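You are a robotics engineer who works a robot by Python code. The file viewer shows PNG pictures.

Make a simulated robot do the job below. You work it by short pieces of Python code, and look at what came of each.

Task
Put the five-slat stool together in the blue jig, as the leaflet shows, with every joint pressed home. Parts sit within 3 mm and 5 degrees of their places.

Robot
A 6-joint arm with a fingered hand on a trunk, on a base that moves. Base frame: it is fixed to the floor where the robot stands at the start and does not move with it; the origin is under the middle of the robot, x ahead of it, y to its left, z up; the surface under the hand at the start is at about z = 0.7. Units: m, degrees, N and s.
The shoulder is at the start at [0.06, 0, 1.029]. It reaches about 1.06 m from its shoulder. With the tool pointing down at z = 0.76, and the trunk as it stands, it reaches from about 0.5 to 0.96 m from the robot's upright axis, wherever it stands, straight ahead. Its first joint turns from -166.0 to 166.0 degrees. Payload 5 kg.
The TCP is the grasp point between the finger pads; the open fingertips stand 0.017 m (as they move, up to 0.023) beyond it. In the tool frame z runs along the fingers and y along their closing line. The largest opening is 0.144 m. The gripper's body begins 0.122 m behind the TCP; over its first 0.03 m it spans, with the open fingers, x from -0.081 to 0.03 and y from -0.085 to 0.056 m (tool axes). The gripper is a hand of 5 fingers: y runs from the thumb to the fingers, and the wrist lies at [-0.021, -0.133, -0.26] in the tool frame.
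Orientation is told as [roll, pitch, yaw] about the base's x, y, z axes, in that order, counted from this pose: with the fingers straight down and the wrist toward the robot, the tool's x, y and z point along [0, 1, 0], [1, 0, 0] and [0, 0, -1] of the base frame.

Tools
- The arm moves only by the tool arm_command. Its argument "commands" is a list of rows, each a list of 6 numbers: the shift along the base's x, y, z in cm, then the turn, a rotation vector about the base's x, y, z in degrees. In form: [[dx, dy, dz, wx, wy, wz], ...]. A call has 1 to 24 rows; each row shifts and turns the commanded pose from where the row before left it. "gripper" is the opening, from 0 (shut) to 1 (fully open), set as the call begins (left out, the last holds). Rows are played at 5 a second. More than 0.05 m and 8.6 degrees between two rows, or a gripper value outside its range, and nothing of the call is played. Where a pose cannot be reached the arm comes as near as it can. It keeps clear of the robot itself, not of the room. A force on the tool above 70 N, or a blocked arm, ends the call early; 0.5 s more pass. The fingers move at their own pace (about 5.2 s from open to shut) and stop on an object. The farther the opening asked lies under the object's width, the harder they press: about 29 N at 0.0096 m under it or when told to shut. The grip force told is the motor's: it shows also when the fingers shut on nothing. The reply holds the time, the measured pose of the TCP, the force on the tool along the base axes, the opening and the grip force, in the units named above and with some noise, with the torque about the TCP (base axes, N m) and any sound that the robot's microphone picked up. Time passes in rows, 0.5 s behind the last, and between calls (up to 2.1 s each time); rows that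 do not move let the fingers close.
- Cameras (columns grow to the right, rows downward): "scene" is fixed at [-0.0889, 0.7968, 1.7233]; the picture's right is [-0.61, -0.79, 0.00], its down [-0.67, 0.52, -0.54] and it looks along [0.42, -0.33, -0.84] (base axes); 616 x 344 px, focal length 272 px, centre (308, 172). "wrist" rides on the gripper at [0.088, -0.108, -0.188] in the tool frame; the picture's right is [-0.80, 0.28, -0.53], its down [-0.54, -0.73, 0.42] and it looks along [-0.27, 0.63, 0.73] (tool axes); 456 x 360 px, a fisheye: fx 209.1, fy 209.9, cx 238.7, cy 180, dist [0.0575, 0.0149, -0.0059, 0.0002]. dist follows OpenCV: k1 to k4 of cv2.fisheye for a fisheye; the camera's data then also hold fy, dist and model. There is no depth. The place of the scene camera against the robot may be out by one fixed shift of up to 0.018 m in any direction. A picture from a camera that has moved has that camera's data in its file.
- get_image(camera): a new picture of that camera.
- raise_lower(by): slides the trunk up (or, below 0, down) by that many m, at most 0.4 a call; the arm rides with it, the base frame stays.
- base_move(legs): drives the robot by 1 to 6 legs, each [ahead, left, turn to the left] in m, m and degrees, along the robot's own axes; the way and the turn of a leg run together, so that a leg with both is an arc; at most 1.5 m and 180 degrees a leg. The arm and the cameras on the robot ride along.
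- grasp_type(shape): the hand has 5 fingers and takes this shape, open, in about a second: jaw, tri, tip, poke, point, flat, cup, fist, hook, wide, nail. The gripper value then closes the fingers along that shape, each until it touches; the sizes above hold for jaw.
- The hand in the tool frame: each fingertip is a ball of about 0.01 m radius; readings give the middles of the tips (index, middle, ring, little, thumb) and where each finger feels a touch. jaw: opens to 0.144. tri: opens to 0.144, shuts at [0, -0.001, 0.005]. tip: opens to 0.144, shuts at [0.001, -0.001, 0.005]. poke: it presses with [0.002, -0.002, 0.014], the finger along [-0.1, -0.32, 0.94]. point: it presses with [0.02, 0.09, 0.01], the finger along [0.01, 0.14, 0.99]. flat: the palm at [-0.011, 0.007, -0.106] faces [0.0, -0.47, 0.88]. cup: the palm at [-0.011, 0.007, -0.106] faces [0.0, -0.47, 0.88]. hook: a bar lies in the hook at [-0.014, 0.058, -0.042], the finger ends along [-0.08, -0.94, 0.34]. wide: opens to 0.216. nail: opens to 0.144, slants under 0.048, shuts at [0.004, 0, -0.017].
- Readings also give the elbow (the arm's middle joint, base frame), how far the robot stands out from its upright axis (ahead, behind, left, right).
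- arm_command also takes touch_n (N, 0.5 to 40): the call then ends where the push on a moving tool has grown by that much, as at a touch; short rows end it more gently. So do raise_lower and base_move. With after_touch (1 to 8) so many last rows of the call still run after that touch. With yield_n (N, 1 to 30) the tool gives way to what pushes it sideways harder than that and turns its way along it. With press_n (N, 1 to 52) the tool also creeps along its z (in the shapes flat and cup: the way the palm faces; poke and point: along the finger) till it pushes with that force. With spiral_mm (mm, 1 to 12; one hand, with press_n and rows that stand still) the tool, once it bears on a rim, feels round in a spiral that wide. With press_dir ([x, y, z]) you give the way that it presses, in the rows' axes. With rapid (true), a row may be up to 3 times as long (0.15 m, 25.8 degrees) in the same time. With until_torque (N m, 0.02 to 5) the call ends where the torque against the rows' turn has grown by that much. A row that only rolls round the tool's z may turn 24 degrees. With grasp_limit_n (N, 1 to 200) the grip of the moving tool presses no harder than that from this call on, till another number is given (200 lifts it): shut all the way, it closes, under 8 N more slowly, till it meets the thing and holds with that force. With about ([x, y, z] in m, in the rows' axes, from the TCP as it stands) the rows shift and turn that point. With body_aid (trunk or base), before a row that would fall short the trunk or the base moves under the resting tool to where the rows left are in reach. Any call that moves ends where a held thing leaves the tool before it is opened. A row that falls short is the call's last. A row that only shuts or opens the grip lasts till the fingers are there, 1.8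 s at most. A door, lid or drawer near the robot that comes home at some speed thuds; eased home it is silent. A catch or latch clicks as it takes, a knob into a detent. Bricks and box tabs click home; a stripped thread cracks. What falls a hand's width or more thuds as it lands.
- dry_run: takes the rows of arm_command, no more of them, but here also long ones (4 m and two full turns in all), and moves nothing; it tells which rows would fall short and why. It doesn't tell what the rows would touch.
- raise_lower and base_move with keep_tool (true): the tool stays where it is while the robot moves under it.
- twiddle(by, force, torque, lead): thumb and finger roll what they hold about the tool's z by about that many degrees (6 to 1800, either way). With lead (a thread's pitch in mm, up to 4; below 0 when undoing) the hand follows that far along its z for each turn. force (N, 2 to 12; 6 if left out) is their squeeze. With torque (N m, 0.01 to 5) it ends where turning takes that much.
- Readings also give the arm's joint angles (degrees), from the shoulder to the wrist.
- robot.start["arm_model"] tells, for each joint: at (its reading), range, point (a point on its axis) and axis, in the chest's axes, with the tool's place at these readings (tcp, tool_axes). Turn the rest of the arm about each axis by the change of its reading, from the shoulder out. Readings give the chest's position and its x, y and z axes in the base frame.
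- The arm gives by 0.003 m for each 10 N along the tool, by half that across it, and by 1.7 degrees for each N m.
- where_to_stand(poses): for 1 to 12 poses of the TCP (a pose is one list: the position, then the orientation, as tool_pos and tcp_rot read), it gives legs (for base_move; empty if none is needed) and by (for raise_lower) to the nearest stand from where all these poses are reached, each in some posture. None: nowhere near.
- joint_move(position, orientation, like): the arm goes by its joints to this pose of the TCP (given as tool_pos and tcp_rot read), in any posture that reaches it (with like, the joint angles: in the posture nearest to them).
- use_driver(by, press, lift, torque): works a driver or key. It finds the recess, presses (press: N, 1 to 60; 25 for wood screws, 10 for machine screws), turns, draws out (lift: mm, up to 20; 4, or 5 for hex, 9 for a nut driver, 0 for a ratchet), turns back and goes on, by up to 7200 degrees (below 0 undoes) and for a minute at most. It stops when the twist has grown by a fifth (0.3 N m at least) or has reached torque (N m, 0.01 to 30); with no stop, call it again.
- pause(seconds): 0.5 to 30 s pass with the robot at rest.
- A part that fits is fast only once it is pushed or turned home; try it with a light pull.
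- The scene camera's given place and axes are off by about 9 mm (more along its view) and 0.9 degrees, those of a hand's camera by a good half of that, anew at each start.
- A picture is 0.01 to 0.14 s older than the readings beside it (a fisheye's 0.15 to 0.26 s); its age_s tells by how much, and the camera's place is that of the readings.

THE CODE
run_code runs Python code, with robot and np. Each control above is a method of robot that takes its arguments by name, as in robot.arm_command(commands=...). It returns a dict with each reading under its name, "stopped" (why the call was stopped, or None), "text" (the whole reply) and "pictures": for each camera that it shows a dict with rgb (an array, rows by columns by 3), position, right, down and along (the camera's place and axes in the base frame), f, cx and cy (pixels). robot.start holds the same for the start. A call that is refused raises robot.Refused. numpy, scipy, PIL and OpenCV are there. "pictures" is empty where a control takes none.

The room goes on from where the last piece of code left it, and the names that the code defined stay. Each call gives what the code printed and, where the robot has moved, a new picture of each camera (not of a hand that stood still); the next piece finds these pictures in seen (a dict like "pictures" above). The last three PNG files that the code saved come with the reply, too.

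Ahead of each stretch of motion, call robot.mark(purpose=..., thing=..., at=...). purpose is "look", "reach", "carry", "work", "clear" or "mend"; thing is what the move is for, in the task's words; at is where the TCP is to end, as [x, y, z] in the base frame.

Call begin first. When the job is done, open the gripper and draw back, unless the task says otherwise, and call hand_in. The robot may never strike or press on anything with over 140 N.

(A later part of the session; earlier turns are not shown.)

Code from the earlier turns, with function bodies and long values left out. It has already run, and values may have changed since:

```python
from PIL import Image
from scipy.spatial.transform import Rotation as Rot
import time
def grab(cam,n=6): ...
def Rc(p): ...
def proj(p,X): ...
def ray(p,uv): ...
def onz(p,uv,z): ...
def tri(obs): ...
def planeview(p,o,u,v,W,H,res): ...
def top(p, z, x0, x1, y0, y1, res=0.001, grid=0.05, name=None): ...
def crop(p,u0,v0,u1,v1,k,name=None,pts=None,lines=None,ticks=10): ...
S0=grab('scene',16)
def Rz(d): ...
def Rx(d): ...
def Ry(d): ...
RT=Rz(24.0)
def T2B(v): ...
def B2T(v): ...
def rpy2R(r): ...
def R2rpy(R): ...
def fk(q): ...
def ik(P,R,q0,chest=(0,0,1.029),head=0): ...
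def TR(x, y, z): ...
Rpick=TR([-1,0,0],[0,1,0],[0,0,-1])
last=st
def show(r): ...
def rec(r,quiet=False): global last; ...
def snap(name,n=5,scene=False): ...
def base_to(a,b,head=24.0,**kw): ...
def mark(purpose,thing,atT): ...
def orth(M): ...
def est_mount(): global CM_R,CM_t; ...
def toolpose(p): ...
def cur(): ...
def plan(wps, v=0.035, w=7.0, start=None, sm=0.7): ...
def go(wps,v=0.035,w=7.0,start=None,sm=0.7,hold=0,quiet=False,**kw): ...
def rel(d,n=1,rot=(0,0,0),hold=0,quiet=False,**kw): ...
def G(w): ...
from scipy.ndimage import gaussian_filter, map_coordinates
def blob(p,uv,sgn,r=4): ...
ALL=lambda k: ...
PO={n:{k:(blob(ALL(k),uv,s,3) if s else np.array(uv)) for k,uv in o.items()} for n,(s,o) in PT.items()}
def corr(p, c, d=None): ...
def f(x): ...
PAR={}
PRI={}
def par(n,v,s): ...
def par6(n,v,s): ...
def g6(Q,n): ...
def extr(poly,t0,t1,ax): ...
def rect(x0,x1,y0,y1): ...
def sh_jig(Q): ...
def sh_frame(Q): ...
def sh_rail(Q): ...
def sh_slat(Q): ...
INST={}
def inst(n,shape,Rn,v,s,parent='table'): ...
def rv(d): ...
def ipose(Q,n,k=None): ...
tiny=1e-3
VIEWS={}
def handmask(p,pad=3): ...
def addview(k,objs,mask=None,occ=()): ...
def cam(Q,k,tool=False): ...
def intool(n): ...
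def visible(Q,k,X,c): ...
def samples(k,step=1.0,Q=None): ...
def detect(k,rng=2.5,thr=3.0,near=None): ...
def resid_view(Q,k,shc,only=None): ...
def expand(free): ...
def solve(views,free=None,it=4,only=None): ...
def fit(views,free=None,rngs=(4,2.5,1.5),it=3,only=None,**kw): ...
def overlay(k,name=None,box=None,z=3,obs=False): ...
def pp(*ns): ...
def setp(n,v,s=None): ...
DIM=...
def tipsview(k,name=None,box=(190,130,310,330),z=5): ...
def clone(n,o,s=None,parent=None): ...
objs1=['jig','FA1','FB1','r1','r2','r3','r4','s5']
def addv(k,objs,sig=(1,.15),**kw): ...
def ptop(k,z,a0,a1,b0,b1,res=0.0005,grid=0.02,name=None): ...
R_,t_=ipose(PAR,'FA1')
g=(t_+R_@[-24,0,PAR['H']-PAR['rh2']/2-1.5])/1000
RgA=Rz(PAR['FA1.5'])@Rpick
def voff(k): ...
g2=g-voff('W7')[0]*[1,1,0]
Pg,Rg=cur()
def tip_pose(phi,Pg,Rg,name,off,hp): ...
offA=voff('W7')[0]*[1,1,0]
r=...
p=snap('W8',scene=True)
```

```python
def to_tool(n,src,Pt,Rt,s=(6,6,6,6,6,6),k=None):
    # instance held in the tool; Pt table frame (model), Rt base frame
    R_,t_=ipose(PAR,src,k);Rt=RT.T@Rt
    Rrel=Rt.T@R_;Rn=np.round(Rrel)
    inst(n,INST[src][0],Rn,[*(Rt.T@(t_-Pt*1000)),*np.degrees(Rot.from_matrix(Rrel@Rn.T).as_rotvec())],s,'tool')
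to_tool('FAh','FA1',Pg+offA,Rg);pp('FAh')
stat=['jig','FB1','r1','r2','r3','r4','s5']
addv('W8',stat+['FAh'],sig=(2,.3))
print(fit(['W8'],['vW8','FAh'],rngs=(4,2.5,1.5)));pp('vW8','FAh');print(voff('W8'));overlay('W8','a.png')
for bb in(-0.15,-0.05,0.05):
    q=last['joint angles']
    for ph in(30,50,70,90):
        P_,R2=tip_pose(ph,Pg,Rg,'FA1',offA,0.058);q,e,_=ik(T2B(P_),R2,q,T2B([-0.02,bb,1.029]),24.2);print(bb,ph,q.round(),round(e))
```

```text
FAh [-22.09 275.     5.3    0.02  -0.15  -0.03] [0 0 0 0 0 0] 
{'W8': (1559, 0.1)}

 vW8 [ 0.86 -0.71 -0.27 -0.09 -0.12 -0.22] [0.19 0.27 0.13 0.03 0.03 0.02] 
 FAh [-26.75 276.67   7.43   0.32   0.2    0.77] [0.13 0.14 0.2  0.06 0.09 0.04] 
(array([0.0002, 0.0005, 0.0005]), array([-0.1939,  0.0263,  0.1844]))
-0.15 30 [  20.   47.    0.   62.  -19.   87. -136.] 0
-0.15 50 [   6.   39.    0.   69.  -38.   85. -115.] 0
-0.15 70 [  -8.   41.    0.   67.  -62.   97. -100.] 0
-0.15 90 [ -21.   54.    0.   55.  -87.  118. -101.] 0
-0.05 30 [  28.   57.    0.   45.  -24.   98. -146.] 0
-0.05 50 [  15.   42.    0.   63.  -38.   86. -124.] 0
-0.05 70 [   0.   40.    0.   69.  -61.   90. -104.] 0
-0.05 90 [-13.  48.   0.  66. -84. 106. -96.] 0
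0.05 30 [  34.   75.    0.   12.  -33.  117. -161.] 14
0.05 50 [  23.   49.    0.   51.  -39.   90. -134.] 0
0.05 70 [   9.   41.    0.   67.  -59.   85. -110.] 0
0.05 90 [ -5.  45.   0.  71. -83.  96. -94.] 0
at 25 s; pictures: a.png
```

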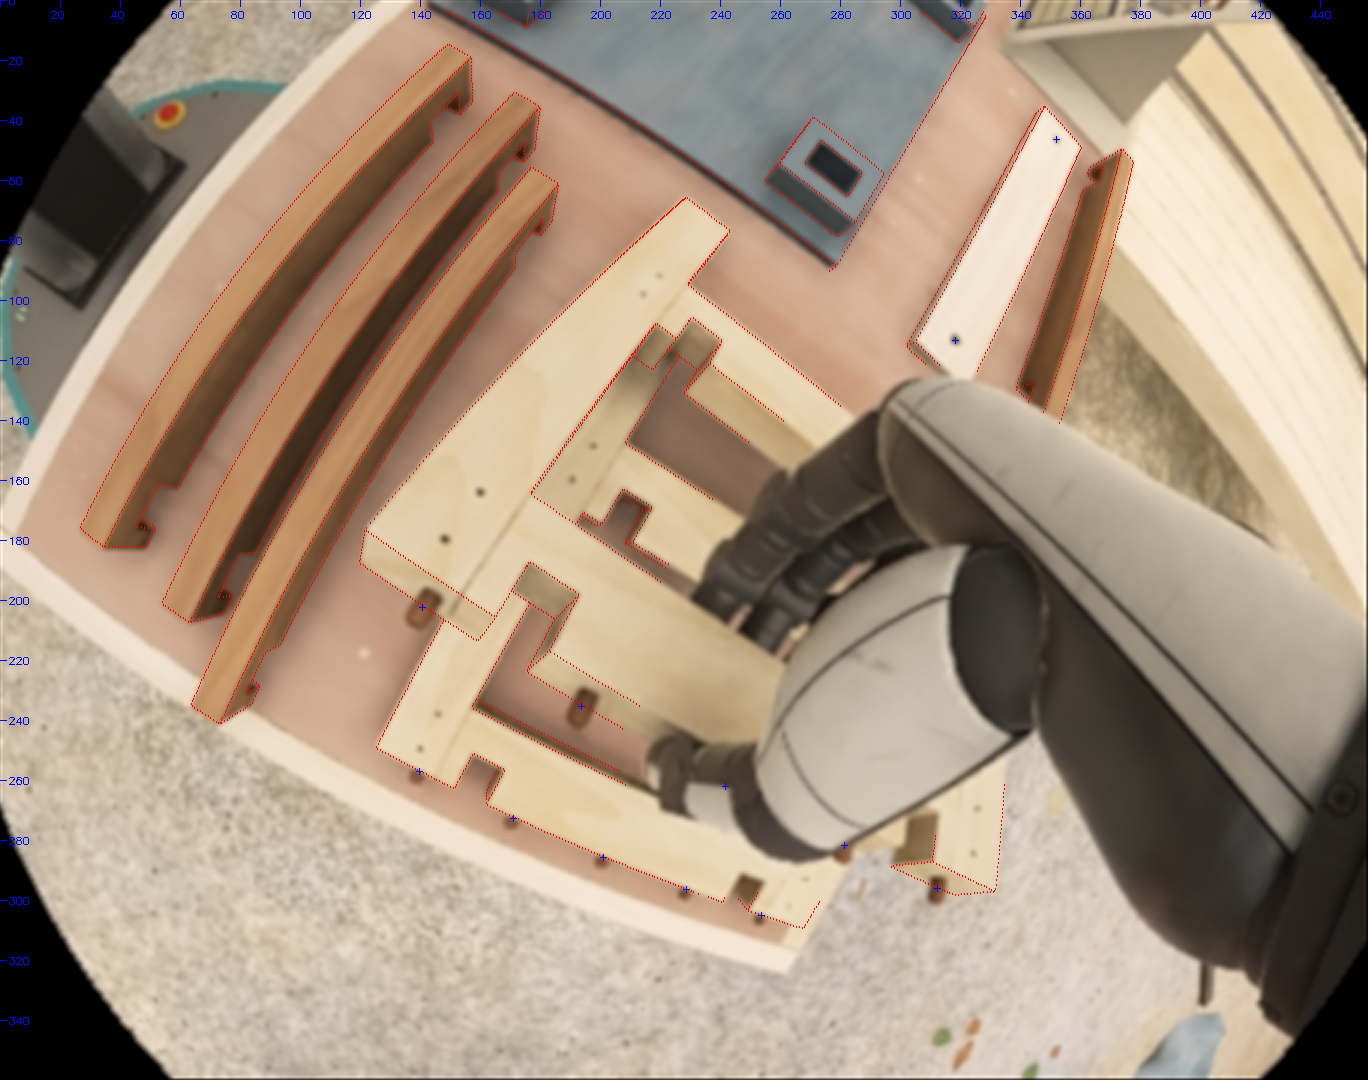

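```python
Rup=TR([-1,0,0],[0,0,-1],[0,-1,0])
for bb in(-0.1,-0.06):
    print(ik(T2B([0.456,0.226,0.989]),Rup,[-13,48,0,66,-84,106,-96],T2B([-0.02,bb,1.029]),24.2)[:2])
r=base_to(-0.022,-0.06,keep_tool=True)
print(cur()[0],r['joint angles'],r['robot x, y, heading'])
if not r['stopped']:
    wps=[tip_pose(ph,Pg,Rg,'FA1',offA,0.058) for ph in np.arange(35,86,5)]
    P9,R9=tip_pose(90,Pg,Rg,'FA1',offA,0.058)
    wps+=[(P9+[0,0,0.004],R9),(P9+[0,0,0.06],R9,0.015)]
    rows,_=plan(wps,w=4.0)
    d=robot.dry_run(commands=rows);print(len(rows),d['text'])
```

```text
(array([ -53.0856,   58.0793,    0.    ,   45.8479, -107.2805,  164.    , -115.678 ]), np.float64(2.879124006076665))
(array([ -51.0741,   51.1136,    0.    ,   58.2235,  -93.3769,  148.4615, -100.4023]), np.float64(6.355832814056954e-12))
t 31.1 stop: None | posT [ 0.6621 -0.3962  0.8527] rot [0.1, 29.9, 112.0] | F_T [ 0.4  0.2 -4. ] M_T [ 0.01  0.1  -0.02] | open 0.0344 grip 28.7
    touch: [[0.0086, 0.0206, 0.0054], [-0.0162, 0.0206, 0.0046], [-0.0386, 0.0197, 0.0002], -, [-0.0006, -0.026, 0.004]]
[ 0.6612 -0.398   0.8529] [27.1, 55.7, 0.0, 46.7, -22.9, 96.8, -145.4] [0.0021, -0.0626, 24.2]
21 every row is in reach
fingertips at the last pose, as now bent (base frame): [[0.669, 0.127, 1.009], [0.691, 0.137, 1.008], [0.711, 0.15, 1.008], [0.725, 0.174, 1.013], [0.676, 0.132, 1.069]]
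at 31 s; pictures: scene, wrist
```

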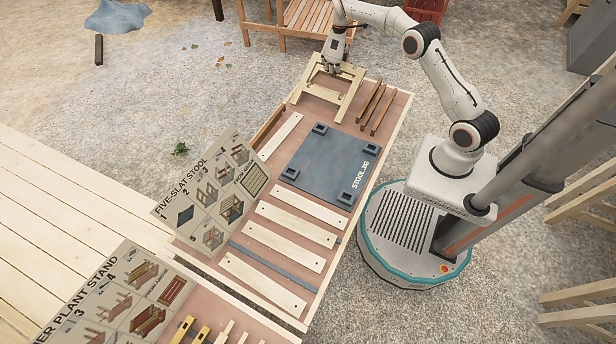

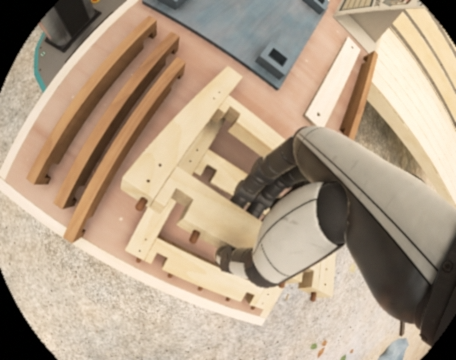

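```python
r=go(wps,w=4.0,hold=2)
p=snap('W9',scene=True)
clone('FAh2','FAh')
addv('W9',stat+['FAh2'],sig=(3,.3))
print(fit(['W9'],['vW9','FAh2'],rngs=(5,4,2.5,1.5)));pp('vW9','FAh2');print(voff('W9'),r['joint angles']);overlay('W9','a.png');
```

```text
t 35.8 stop: None | posT [ 0.672  -0.1493  1.0342] rot [70.6, 89.7, -177.3] | F_T [ 0.2  0.  -5.7] M_T [ 0.02  0.1  -0.04] | open 0.0344 grip 29.0
    mean force: [-0.45, -0.12, -5.17]
    touch: [[0.009, 0.0213, 0.0061], [-0.0159, 0.021, 0.0047], [-0.0387, 0.0212, 0.0001], -, [-0.0007, -0.0246, 0.0041]]
    joints allow a turn about the tool's z of: [140.0, -20.0]
{'W9': (1030, 0.19)}

 vW9 [-1.05  0.56 -0.74  0.21  0.39 -0.25] [0.4  0.4  0.27 0.05 0.03 0.04] 
 FAh2 [-22.58 277.13   8.79   0.94  -0.16  -0.3 ] [0.15 0.16 0.22 0.07 0.1  0.04] 
(array([ 0.0003,  0.0009, -0.0001]), array([0.3203, 0.1198, 0.3799])) [-13.7, 45.6, 0.0, 60.9, -87.0, 112.8, -104.3]
at 36 s; pictures: scene, wrist, a.png
```

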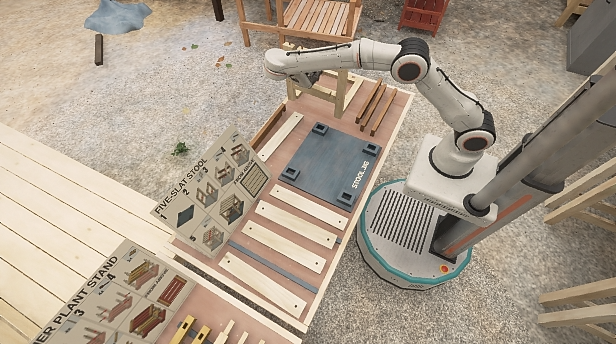

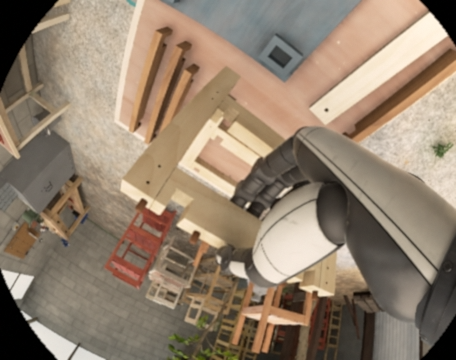

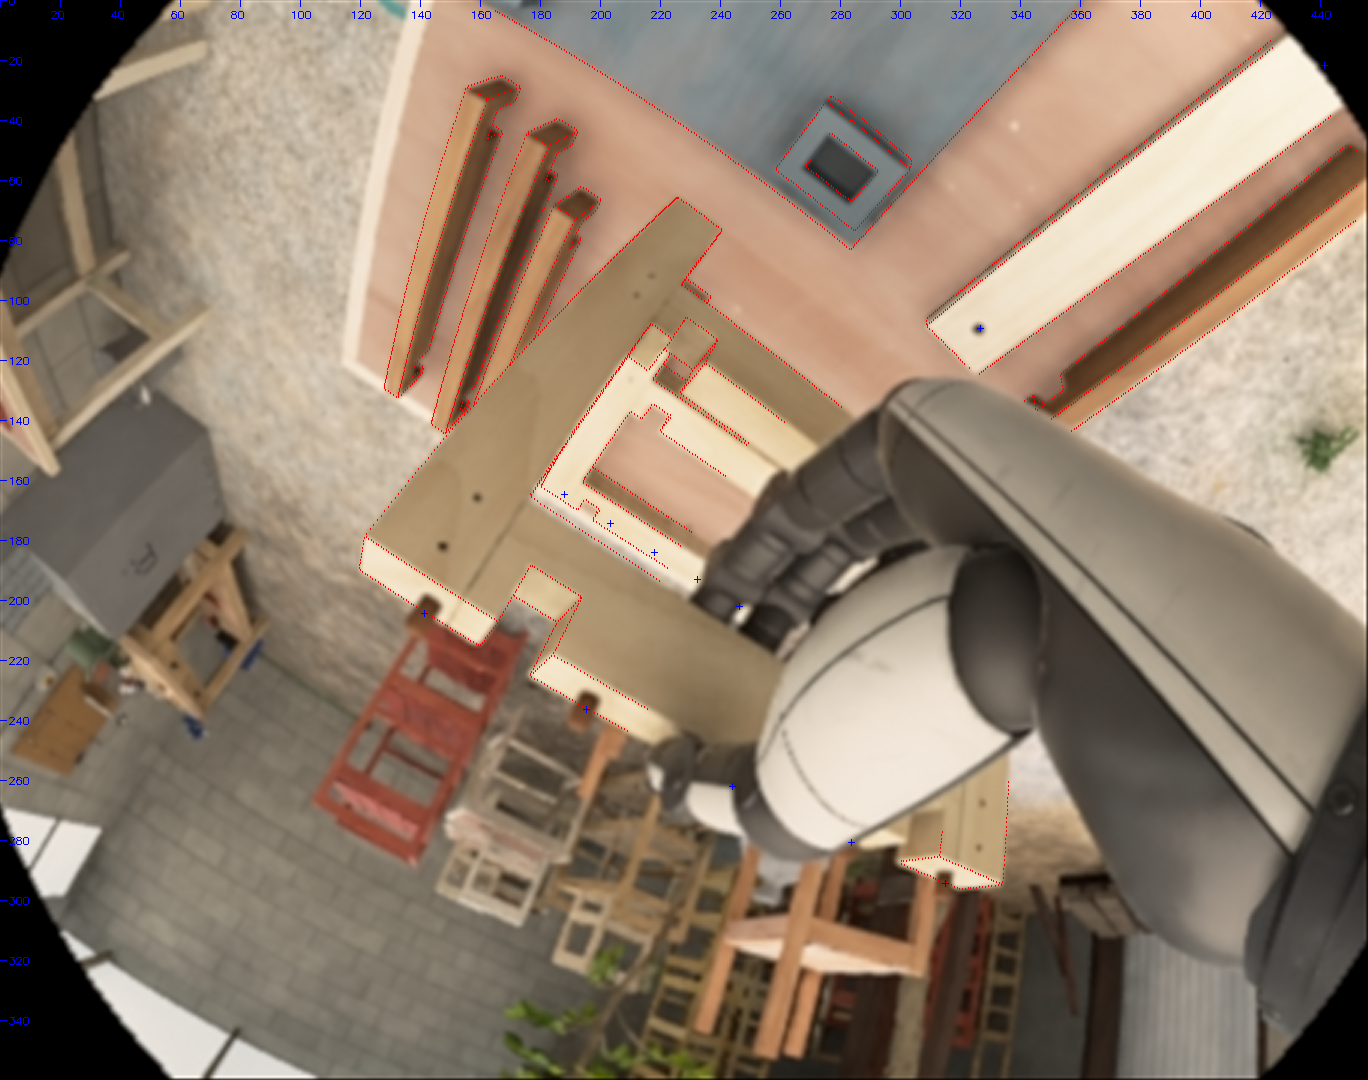

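```python
allv=['W0','W1','W2','W3','W4','W6','W7','W8','W9','S0']
par('wf',0,5);par('wf2',0,2);par('wk',0,5);par('wcx',0,1);par('wcy',0,1)
def cam(Q,k,tool=False):
    v=VIEWS[k]
    if not v['wrist']: return corr(v['p'],g6(Q,'sc'))
    c=corr(v['p'],g6(Q,'wc'),None if tool else g6(Q,'v'+k))
    c['f']=c['f']*(1+Q['wf']/1000);c['fy']=c['fy']*(1+(Q['wf']+Q['wf2'])/1000);c['dist']=c['dist']+[Q['wk']/1000,0,0,0];c['cx']+=Q['wcx'];c['cy']+=Q['wcy']
    return c
t=time.time();print(fit(allv,rngs=(2.5,2,1.5),it=3),time.time()-t);pp(*DIM,'wf','wf2','wk','wcx','wcy');pp('wc','sc',*stat,'FAh2')
for k in allv[:-1]: print(k,voff(k))
P,R=cur();q=last['joint angles']
for s_ in np.linspace(0,1,13):
    P_=(1-s_)*P+s_*np.array([0.505,0.212,1.034])+np.array([0.03,0,0])*np.sin(np.pi*s_);q,e,_=ik(T2B(P_),Rz(182*s_)@R,q,last['chest position'],24.2);print(q.round(),round(e))
overlay('W9','a.png',box=(140,0,380,160),z=5);
```

```text
{'W0': (1353, 0.11), 'W1': (1261, 0.12), 'W2': (1293, 0.13), 'W3': (1438, 0.07), 'W4': (1432, 0.08), 'W6': (1330, 0.08), 'W7': (1330, 0.08), 'W8': (1556, 0.08), 'W9': (1031, 0.12), 'S0': (570, 0.13)} 9.013940811157227
zt=700.36(0.65) Wc=264.72(0.76) Lc=291.43(0.85) si_a=37.27(0.26) si_b=27.01(0.19) so_a=64.35(0.22) so_b=54.95(0.21) jt=11.35(0.16) jh=36.14(0.18) ja=350.36(1.00) jb=384.88(1.12) lw=35.67(0.11) th=25.10(0.11) H=300.57(0.86) h1=85.56(0.28) rh=45.70(0.14) rh2=45.66(0.14) nu=91.80(0.29) nw=20.07(0.12) nd=22.96(0.11) nu2=91.84(0.27) nd2=22.94(0.11) RL=343.63(0.99) Rh=44.74(0.15) Rt=18.59(0.06) Rn=27.59(0.37) Rd=22.89(0.23) SL=345.24(1.19) Sw=56.39(0.25) St=11.79(0.21) eb=-0.07(0.01) wf=-5.79(0.62) wf2=3.56(0.31) wk=0.69(0.36) wcx=0.05(0.27) wcy=0.58(0.21) 

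 wc [ 2.47 -1.64  3.07  0.29  0.04  0.29] [0.83 0.67 1.09 0.1  0.09 0.12] 
 sc [ 2.46 -6.3   2.84  0.77 -0.01  0.46] [3.34 1.9  4.07 0.07 0.12 0.13] 
 jig [484.59  77.54   0.     0.     0.     0.02] [0.97 1.01 0.   0.   0.   0.15] 
 FB1 [ 715.37 -222.95   12.13    0.      0.      0.07] [0.79 0.76 0.24 0.   0.   0.15] 
 r1 [ 379.01 -335.67    0.      0.      0.     -0.86] [0.88 0.87 0.   0.   0.   0.15] 
 r2 [ 438.99 -341.4     0.      0.      0.      0.4 ] [0.8  0.82 0.   0.   0.   0.15] 
 r3 [ 478.15 -379.74    0.      0.      0.      0.02] [0.81 0.84 0.   0.   0.   0.15] 
 r4 [852.16  51.51   0.     0.     0.     0.62] [1.26 1.41 0.   0.   0.   0.15] 
 s5 [776.    47.82   0.     0.     0.    -3.34] [1.11 1.11 0.   0.   0.   0.15] 
 FAh2 [-25.63 276.84   7.72   0.66  -0.22  -0.09] [0.98 0.94 0.84 0.09 0.12 0.15] 
W0 (array([0.0005, 0.0038, 0.0013]), array([-0.135 ,  0.0994, -0.0223]))
W1 (array([-0.0007, -0.0014, -0.0005]), array([ 0.1989,  0.132 , -0.0626]))
W2 (array([0.0006, 0.0003, 0.0003]), array([ 0.0039, -0.0261, -0.0193]))
W3 (array([-0.0009, -0.0003,  0.0014]), array([ 0.3377,  0.0161, -0.2732]))
W4 (array([-0.0001,  0.0001, -0.0002]), array([-0.0274, -0.022 ,  0.0593]))
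W6 (array([ 0.0011,  0.0005, -0.0011]), array([-0.0869, -0.0041,  0.0576]))
W7 (array([ 0.0008,  0.0009, -0.    ]), array([-0.0787, -0.0299,  0.0304]))
W8 (array([-0.0005,  0.0005, -0.    ]), array([-0.1239,  0.1174,  0.1821]))
W9 (array([-0.0013,  0.0026,  0.0008]), array([ 0.2259, -0.0317,  0.2   ]))
[ -14.   46.    0.   61.  -87.  113. -104.] 0
[-18.  34.   0.  80. -83.  95. -97.] 0
[-22.  24.   0.  95. -82.  80. -92.] 0
[-24.  15.   0. 109. -83.  66. -89.] 0
[-25.   6.   0. 120. -85.  52. -88.] 0
[-23.  -2.   0. 129. -87.  36. -88.] 0
[-19.  -8.   0. 135. -89.  19. -88.] 0
[ -13.  -12.    0.  139. -107.   -0.  -74.] 0
[ -7. -12.   0. 139. -92. -20. -91.] 0
[ -2. -10.   0. 137. -93. -39. -94.] 0
[  1.  -5.   0. 132. -94. -55. -95.] 0
[  1.   1.   0. 125. -96. -69. -96.] 0
[ -1.   8.   0. 117. -98. -81. -96.] 0
at 36 s; pictures: a.png
```

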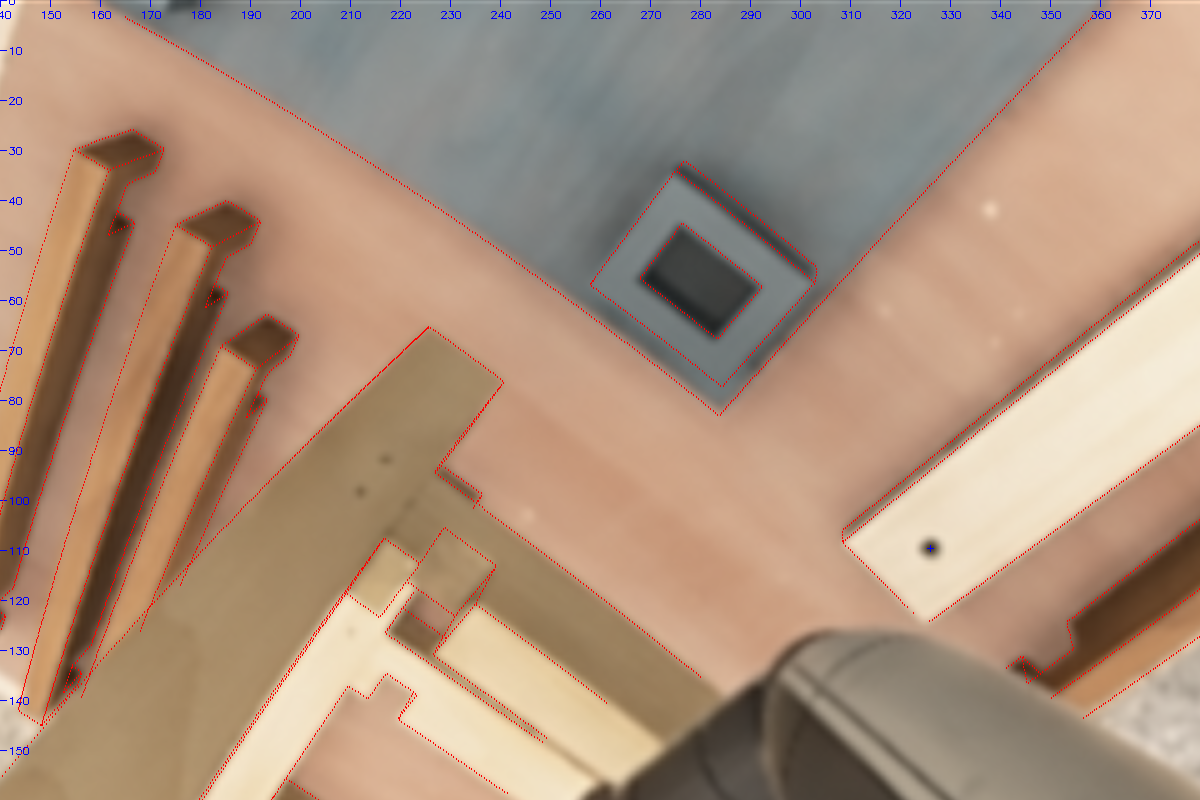

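```python
def tool_for(n,Rw,tw):
    # tool pose (table-frame position m, base-frame rotation) that puts held instance n at Rw,tw(mm)
    v=g6(PAR,n);Rr=rv(v[3:])@INST[n][1];Rt=Rw@Rr.T
    return (np.array(tw)-Rt@v[:3])/1000,RT@Rt
def jigpt(x,y,z): 
    R_,t_=ipose(PAR,'jig');return R_,t_+R_@[x,y,z]
def rel_jig(n,k):
    # pose of a held instance in the jig's frame as seen in view k
    R_,t_=ipose(PAR,n,k);c1=cam(PAR,k);c0=cam(PAR,k,True);D=Rc(c1).T@Rc(c0)
    R_=D@R_;t_=c1['position']*1000+D@(t_-c0['position']*1000);Rj,tj=ipose(PAR,'jig')
    return Rj.T@R_,Rj.T@(t_-tj)
print(ipose(PAR,'FAh2','W9'))
Pt,Rt=tool_for('FAh2',*jigpt(0,PAR['Lc']/2,PAR['jh']+22));print(Pt,R2rpy(Rt))
mark('carry','first side frame',Pt-[0,0,0.047])
r=go([(Pt-[0,0.26,0],Rt)],v=0.025)
if not r['stopped']: r=base_to(-0.024,0.198)
r=rec(robot.pause(seconds=0.5))
p=snap('W10',scene=True)
clone('FAh3','FAh2')
addv('W10',stat+['FAh3'],sig=(3,.3))
print(fit(['W10'],['vW10','FAh3'],rngs=(5,4,2.5,1.5)));pp('vW10','FAh3');print(voff('W10'),r['joint angles']);overlay('W10','a.png')
R_,t_=rel_jig('FAh3','W10');print(t_,np.degrees(Rot.from_matrix(R_).as_rotvec()))
```

```text
(array([[ 0.9995,  0.0295,  0.0058],
       [-0.0295,  0.9995,  0.0115],
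       [-0.0055, -0.0117,  0.9999]]), array([ 695.7428, -158.9394,  758.6153]))
[0.4585 0.2279 1.0354] [ -7.5207  89.3324 106.2803]
t 38.8 stop: None | posT [ 0.4594 -0.0295  1.0363] rot [-8.2, 89.2, 105.7] | F_T [ 0.9 -0.1 -5.7] M_T [0.04 0.11 0.05] | open 0.034 grip 28.9
    touch: [[0.0088, 0.0211, 0.0069], [-0.0156, 0.0217, 0.0044], [-0.0389, 0.0211, -0.0005], -, [0.0, -0.0253, 0.0033]]
    joints allow a turn about the tool's z of: [130.0, -50.0]
t 40.9 stop: None | posT [0.4577 0.2306 1.0357] rot [-7.6, 89.3, 106.3] | F_T [-0.4 -0.2 -5.3] M_T [0.03 0.17 0.  ] | open 0.034 grip 28.4
    touch: [[0.0096, 0.021, 0.0064], [-0.0161, 0.0203, 0.0054], [-0.0387, 0.0208, -0.0004], -, [0.0005, -0.0253, 0.0044]]
t 41.4 stop: None | posT [0.4577 0.2304 1.0357] rot [-7.8, 89.4, 106.1] | F_T [ 0.6 -0.1 -5.5] M_T [ 0.07  0.11 -0.01] | open 0.034 grip 28.5
    mean force: [-0.16, -0.08, -5.09]
    touch: [[0.0098, 0.0213, 0.0063], [-0.0161, 0.0214, 0.0055], [-0.0395, 0.0213, 0.0004], -, [-0.0004, -0.025, 0.0036]]
{'W10': (386, 0.12)}

 vW10 [ 0.94 -1.54 -2.06 -0.09 -0.17  0.29] [1.76 1.84 0.87 0.16 0.18 0.13] 
 FAh3 [-26.41 277.05   8.58   0.77  -0.06   0.11] [0.18 0.15 0.23 0.08 0.1  0.05] 
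(array([-0.0012,  0.0021,  0.0005]), array([-0.0856, -0.184 , -0.2871])) [-32.5, 19.6, 0.0, 101.1, -79.4, 114.3, -83.8]
[ -1.4856 150.5629  60.5799] [-0.1712 -0.4424 -0.4223]
at 41 s; pictures: scene, wrist, a.png
```

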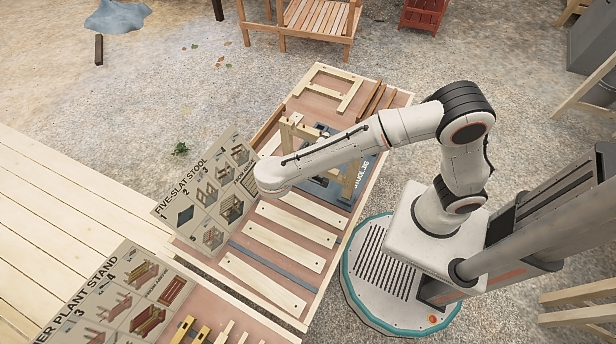

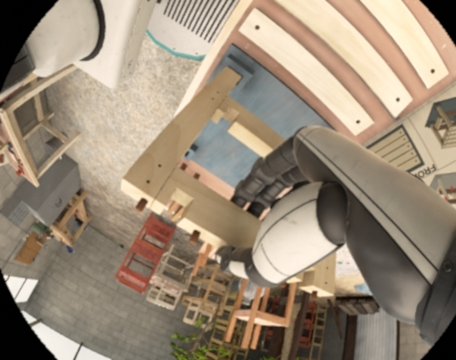

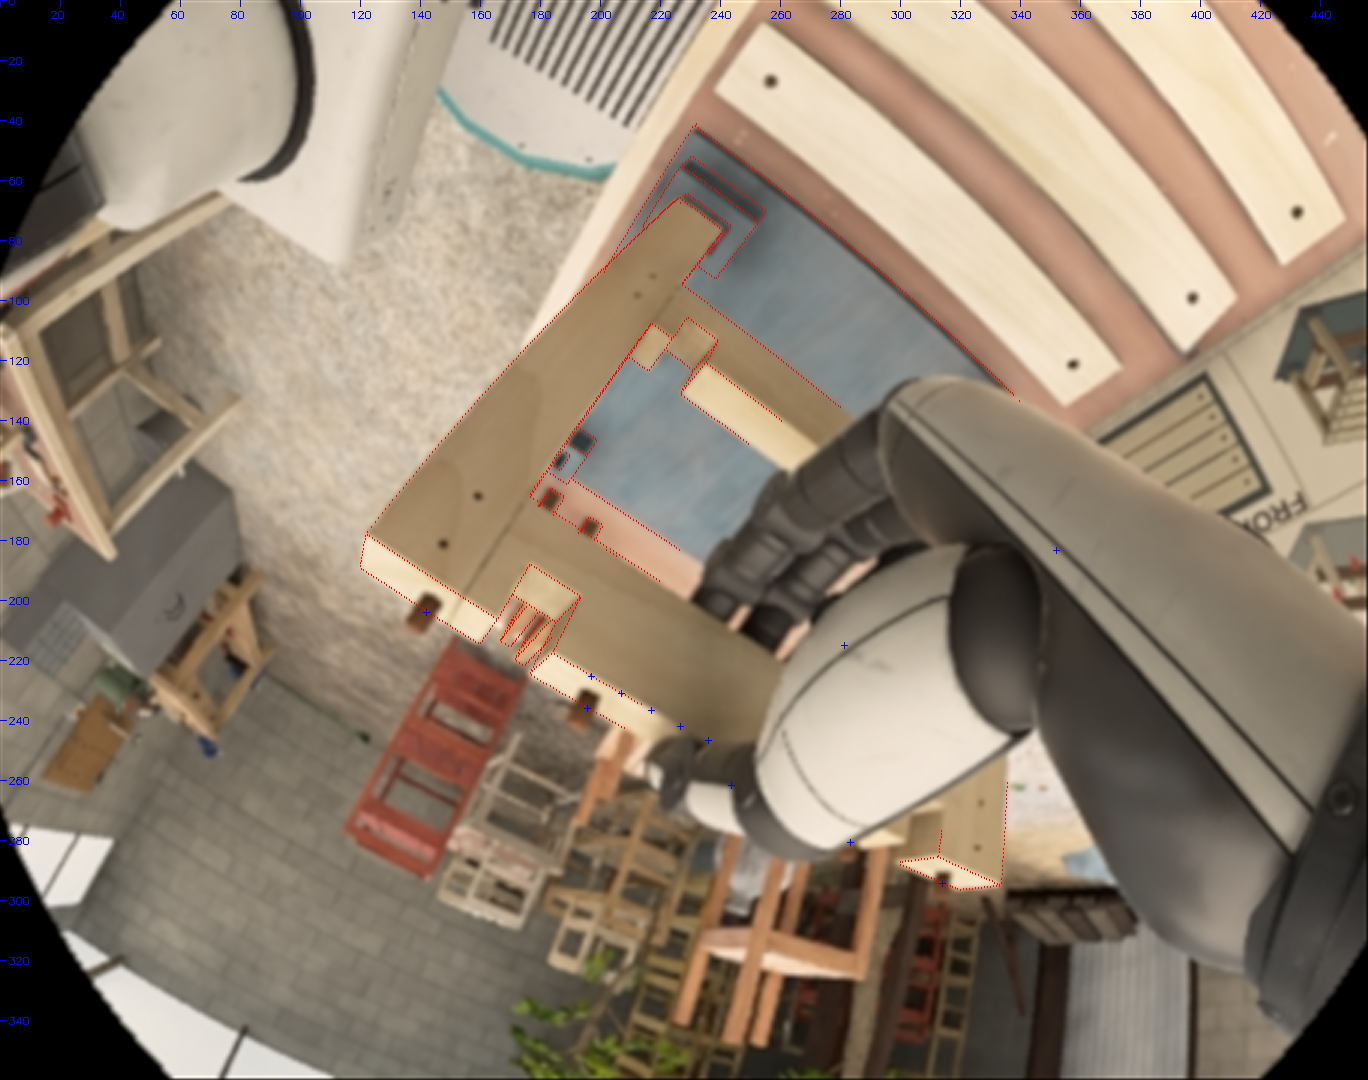

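```python
cS=cam(PAR,'S0')
HS=dict(s1=[(339.1,221.2),(277.2,190.9)],s2=[(327.6,238.9),(262.4,207.9)],s3=[(316.1,262.9),(250.1,228.1)],s4=[(295.4,305.6),(228.1,261.1)])
for n,hs in HS.items():
    uv=[blob(S0,h,-1,3) for h in hs];X=onz(cS,uv,0.712+0.005*(n=='s2'))*1000;d=X[1]-X[0];print(n,X.mean(0),np.linalg.norm(d),np.degrees(np.arctan2(d[1],d[0])))
    inst(n,sh_slat,Rz(-90).round(),[*X.mean(0)[:2],5*(n=='s2'),-10*(n=='s2'),0,np.degrees(np.arctan2(d[1],d[0]))],[10,10,5 if n=='s2' else tiny,10 if n=='s2' else tiny,2 if n=='s2' else tiny,3])
    for j in(0,1): VIEWS['S0']['dots'].append((n,j,uv[j]))
for k in('S0','W2'): VIEWS[k]['dots']=[d for d in VIEWS[k]['dots'] if d[1] not in('s1n','s1f')]
def autodots(k,names,r=3):
    v=VIEWS[k];v['dots']=[d for d in v['dots'] if d[0] not in names]
    for n in names:
        c=cam(PAR,k,intool(n));R,t=ipose(PAR,n,k);D=INST[n][0](PAR)[2]@R.T+t;q=proj(c,D/1000);vis=visible(PAR,k,D,c);Hh,Ww=v['mask'].shape
        for j in range(len(D)):
            if vis[j] and 5<q[j,0]<Ww-6 and 5<q[j,1]<Hh-6 and not v['mask'][int(q[j,1]),int(q[j,0])]:
                g=gaussian_filter(v['p']['rgb'].mean(2),0.7);u0,v0=q[j].round().astype(int);w=g[v0-r:v0+r+1,u0-r:u0+r+1];iy,ix=np.unravel_index(w.argmin(),w.shape)
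                if 0<iy<2*r and 0<ix<2*r:
                    uv=blob(v['p'],np.array([u0-r+ix,v0-r+iy],float),-1,5 if v['wrist'] else 3);v['dots'].append((n,j,uv));print(k,n,j,(uv-q[j]).round(1))
sl=['s1','s2','s3','s4']
for k in('S0','W2','W10'): VIEWS[k]['objs']+=sl
VIEWS['W2']['dots']+=[('s1',0,PO['s1n']['W2']),('s1',1,PO['s1f']['W2'])]
autodots('W10',sl,5);autodots('W9',['s5']);autodots('W8',['s5'])
allv=['W0','W1','W2','W3','W4','W6','W7','W8','W9','W10','S0']
print(fit(allv,rngs=(2.5,1.5),it=3));pp(*DIM,'wf','wf2','wk','wcx','wcy');pp('wc','sc','jig',*sl,'FAh3','vW10');print(voff('W10'))
R_,t_=rel_jig('FAh3','W10');print(t_,np.degrees(Rot.from_matrix(R_).as_rotvec()))
overlay('W10','a.png',box=(190,0,456,160),z=5)
addview('S:W10',['jig','FAh3']+sl);overlay('S:W10','b.png',box=(260,100,390,230),z=8);
```

```text
s1 [479.7942 322.3791 712.    ] 291.60994999799317 -0.9210867781202497
s2 [489.3323 416.6339 717.    ] 291.15106647198223 1.2416217521160102
s3 [487.3751 512.3931 712.    ] 290.3985077483193 0.11557451880238064
s4 [486.1358 663.6583 712.    ] 290.5097885037414 -2.6324800356585607
W10 s1 0 [0.3 0.1]
W10 s1 1 [ 0.8 -0. ]
W10 s2 1 [0.4 1.1]
W10 s3 1 [1.5 0.3]
W9 s5 0 [ 0.1 -0.1]
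W8 s5 0 [-0. -0.]
W8 s5 1 [0.  0.1]
{'W0': (1354, 0.11), 'W1': (1260, 0.11), 'W2': (1427, 0.13), 'W3': (1440, 0.08), 'W4': (1446, 0.07), 'W6': (1330, 0.08), 'W7': (1333, 0.08), 'W8': (1571, 0.08), 'W9': (1024, 0.12), 'W10': (622, 0.1), 'S0': (751, 0.12)}
zt=700.47(0.62) Wc=264.69(0.66) Lc=291.36(0.73) si_a=37.41(0.23) si_b=27.41(0.18) so_a=64.19(0.20) so_b=54.50(0.19) jt=11.05(0.14) jh=36.28(0.17) ja=350.69(0.87) jb=382.77(0.95) lw=35.58(0.10) th=25.20(0.10) H=300.35(0.75) h1=85.27(0.25) rh=45.59(0.13) rh2=45.61(0.13) nu=91.76(0.26) nw=20.18(0.11) nd=22.96(0.11) nu2=91.85(0.24) nd2=23.00(0.10) RL=343.88(0.86) Rh=45.08(0.14) Rt=18.49(0.06) Rn=27.43(0.36) Rd=23.00(0.23) SL=343.75(0.91) Sw=56.26(0.21) St=12.17(0.18) eb=-0.11(0.01) wf=-3.34(0.59) wf2=2.65(0.29) wk=-0.11(0.34) wcx=0.71(0.25) wcy=0.42(0.20) 

 wc [ 3.08 -1.97  2.22  0.29  0.2   0.31] [0.75 0.65 1.04 0.08 0.08 0.1 ] 
 sc [ 3.61 -6.67  3.67  0.79 -0.07  0.51] [2.77 1.68 3.47 0.06 0.1  0.1 ] 
 jig [485.    77.49   0.     0.     0.     0.04] [0.82 0.85 0.   0.   0.   0.11] 
 s1 [480.12 322.47   0.     0.     0.    -0.64] [1.2  1.36 0.   0.   0.   0.13] 
 s2 [488.99 412.98   4.55 -11.99  -2.03   1.18] [1.4  1.57 0.6  1.3  0.17 0.13] 
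 s3 [488.66 512.1    0.     0.     0.     0.28] [1.52 1.79 0.   0.   0.   0.14] 
 s4 [486.59 662.99   0.     0.     0.    -2.72] [1.82 2.16 0.   0.   0.   0.15] 
 FAh3 [-26.69 276.72   8.28   0.84  -0.01   0.13] [0.9  0.81 0.81 0.09 0.12 0.13] 
 vW10 [-0.89 -1.82  0.69 -0.06 -0.02  0.28] [1.53 1.37 1.33 0.13 0.13 0.1 ] 
(array([-0.0017, -0.0004, -0.0012]), array([ 0.0201, -0.2229, -0.1748]))
[ -1.8076 148.9799  59.0833] [-0.1298 -0.5046 -0.3829]
at 41 s; pictures: a.png, b.png
```

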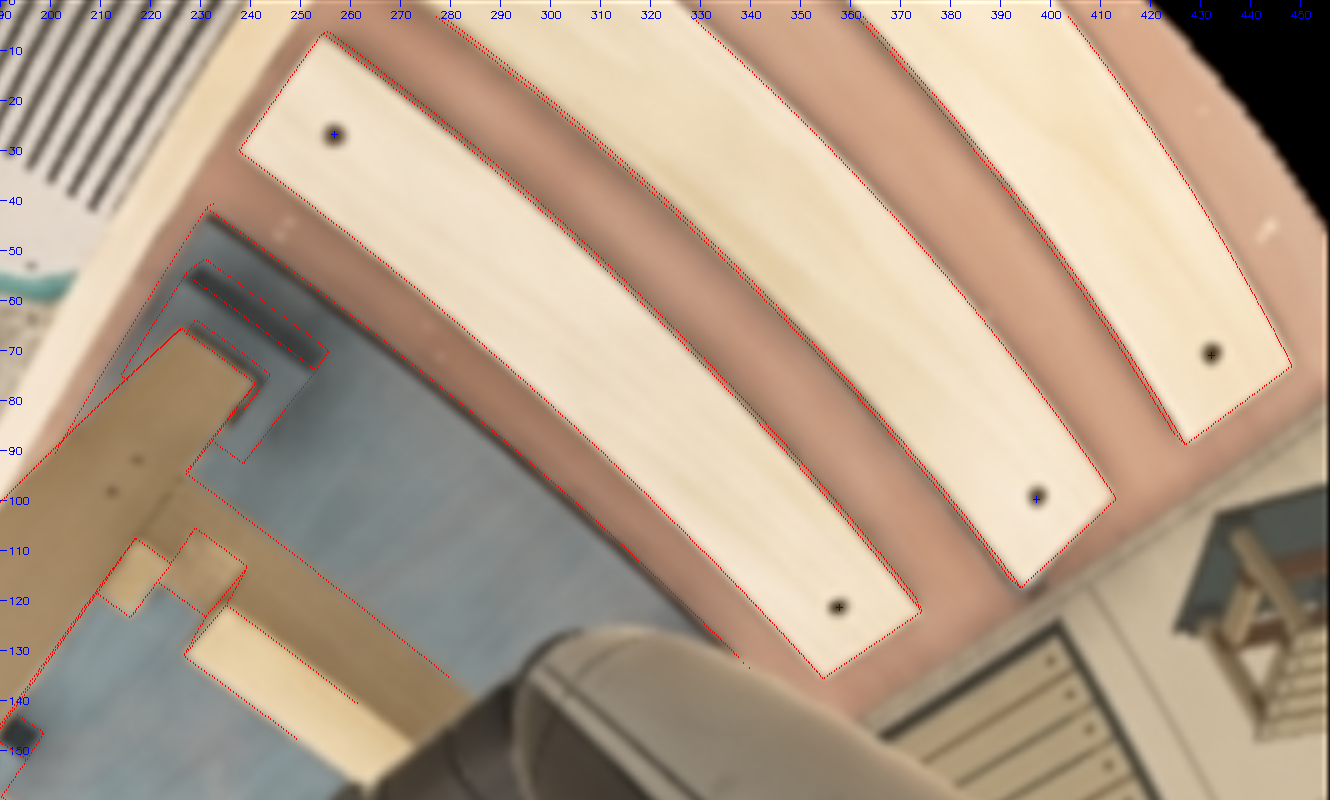

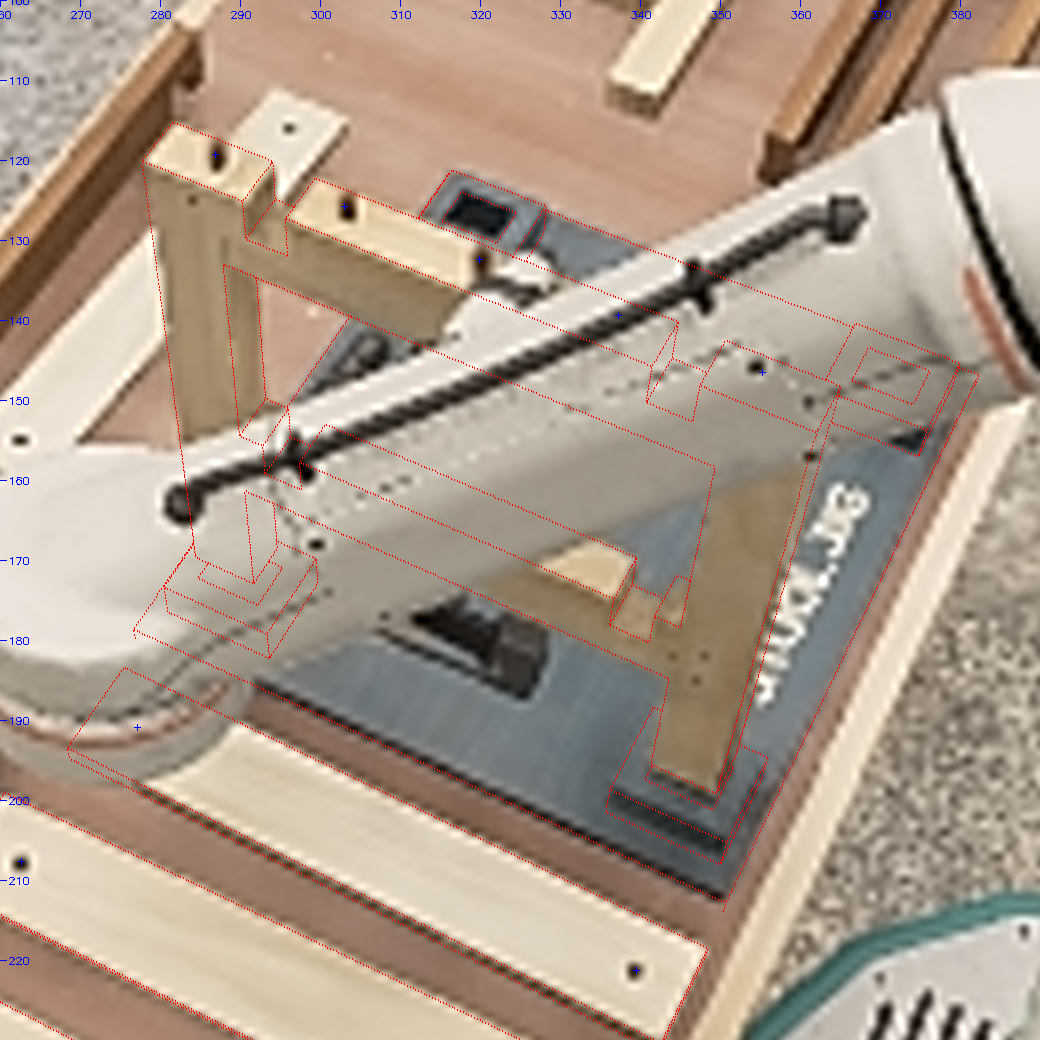

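```python
def target(n,k,Rw,tw):
    # reported-frame tool pose that brings held n to pose (Rw,tw) in the jig frame, from view k
    R_,t_=rel_jig(n,k);Rj,tj=ipose(PAR,'jig');P,Rt=VIEWS[k]['tool'];o=voff(k)[0]
    D=Rj@Rw@R_.T@Rj.T;Pm=(P+o)*1000
    P2=(tj+Rj@np.array(tw,float))+D@(Pm-(tj+Rj@t_))
    return P2/1000-o,RT@D@Rt
P1,R1=target('FAh3','W10',np.eye(3),[0,PAR['Lc']/2-0.7,PAR['jh']+6]);print(P1,cur()[0])
r=go([(P1,R1)],v=0.008,hold=1)
print(cur()[0])
p=snap('W11');clone('FAh4','FAh3');addv('W11',stat+sl+['FAh4'],sig=(3,.3))
for i in range(6): PAR['vW11.%d'%i]=PAR['vW10.%d'%i]
autodots('W11',sl)
print(fit(['W11'],['vW11','FAh4'],rngs=(2.5,1.5)));print(voff('W11'))
R_,t_=rel_jig('FAh4','W11');print(t_,np.degrees(Rot.from_matrix(R_).as_rotvec()))
a=overlay('W11',box=(205,25,275,105),z=10);q=dict(p);q['rgb']=(p['rgb']-30)*2;b=crop(q,205,25,275,105,10)
Image.fromarray(np.hstack([a,b])).save('a.png')
```

```text
[0.4605 0.2271 1.0209] [0.4563 0.2319 1.0374]
t 42.9 stop: None | posT [0.4598 0.2276 1.0179] rot [18.1, 89.4, 132.5] | F_T [-0.4 -0.1 -5.4] M_T [-0.02  0.14  0.01] | open 0.0342 grip 29.3
    touch: [[0.0096, 0.0205, 0.0064], [-0.0154, 0.0207, 0.0045], [-0.0386, 0.0208, 0.0002], -, [0.0005, -0.0248, 0.004]]
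    joints allow a turn about the tool's z of: [130.0, -50.0]
[0.4597 0.2261 1.0188]
W11 s1 0 [-0.5  0.1]
W11 s1 1 [-0.9 -0.9]
W11 s2 1 [-0.8 -1.2]
W11 s3 1 [-0.8 -1. ]
{'W11': (625, 0.11)}
(array([-0.0012,  0.0002,  0.0008]), array([-0.0142, -0.3348, -0.1359]))
[  2.3961 144.0091  42.6313] [-0.1569 -0.5871  0.5068]
at 43 s; pictures: scene, wrist, a.png
```

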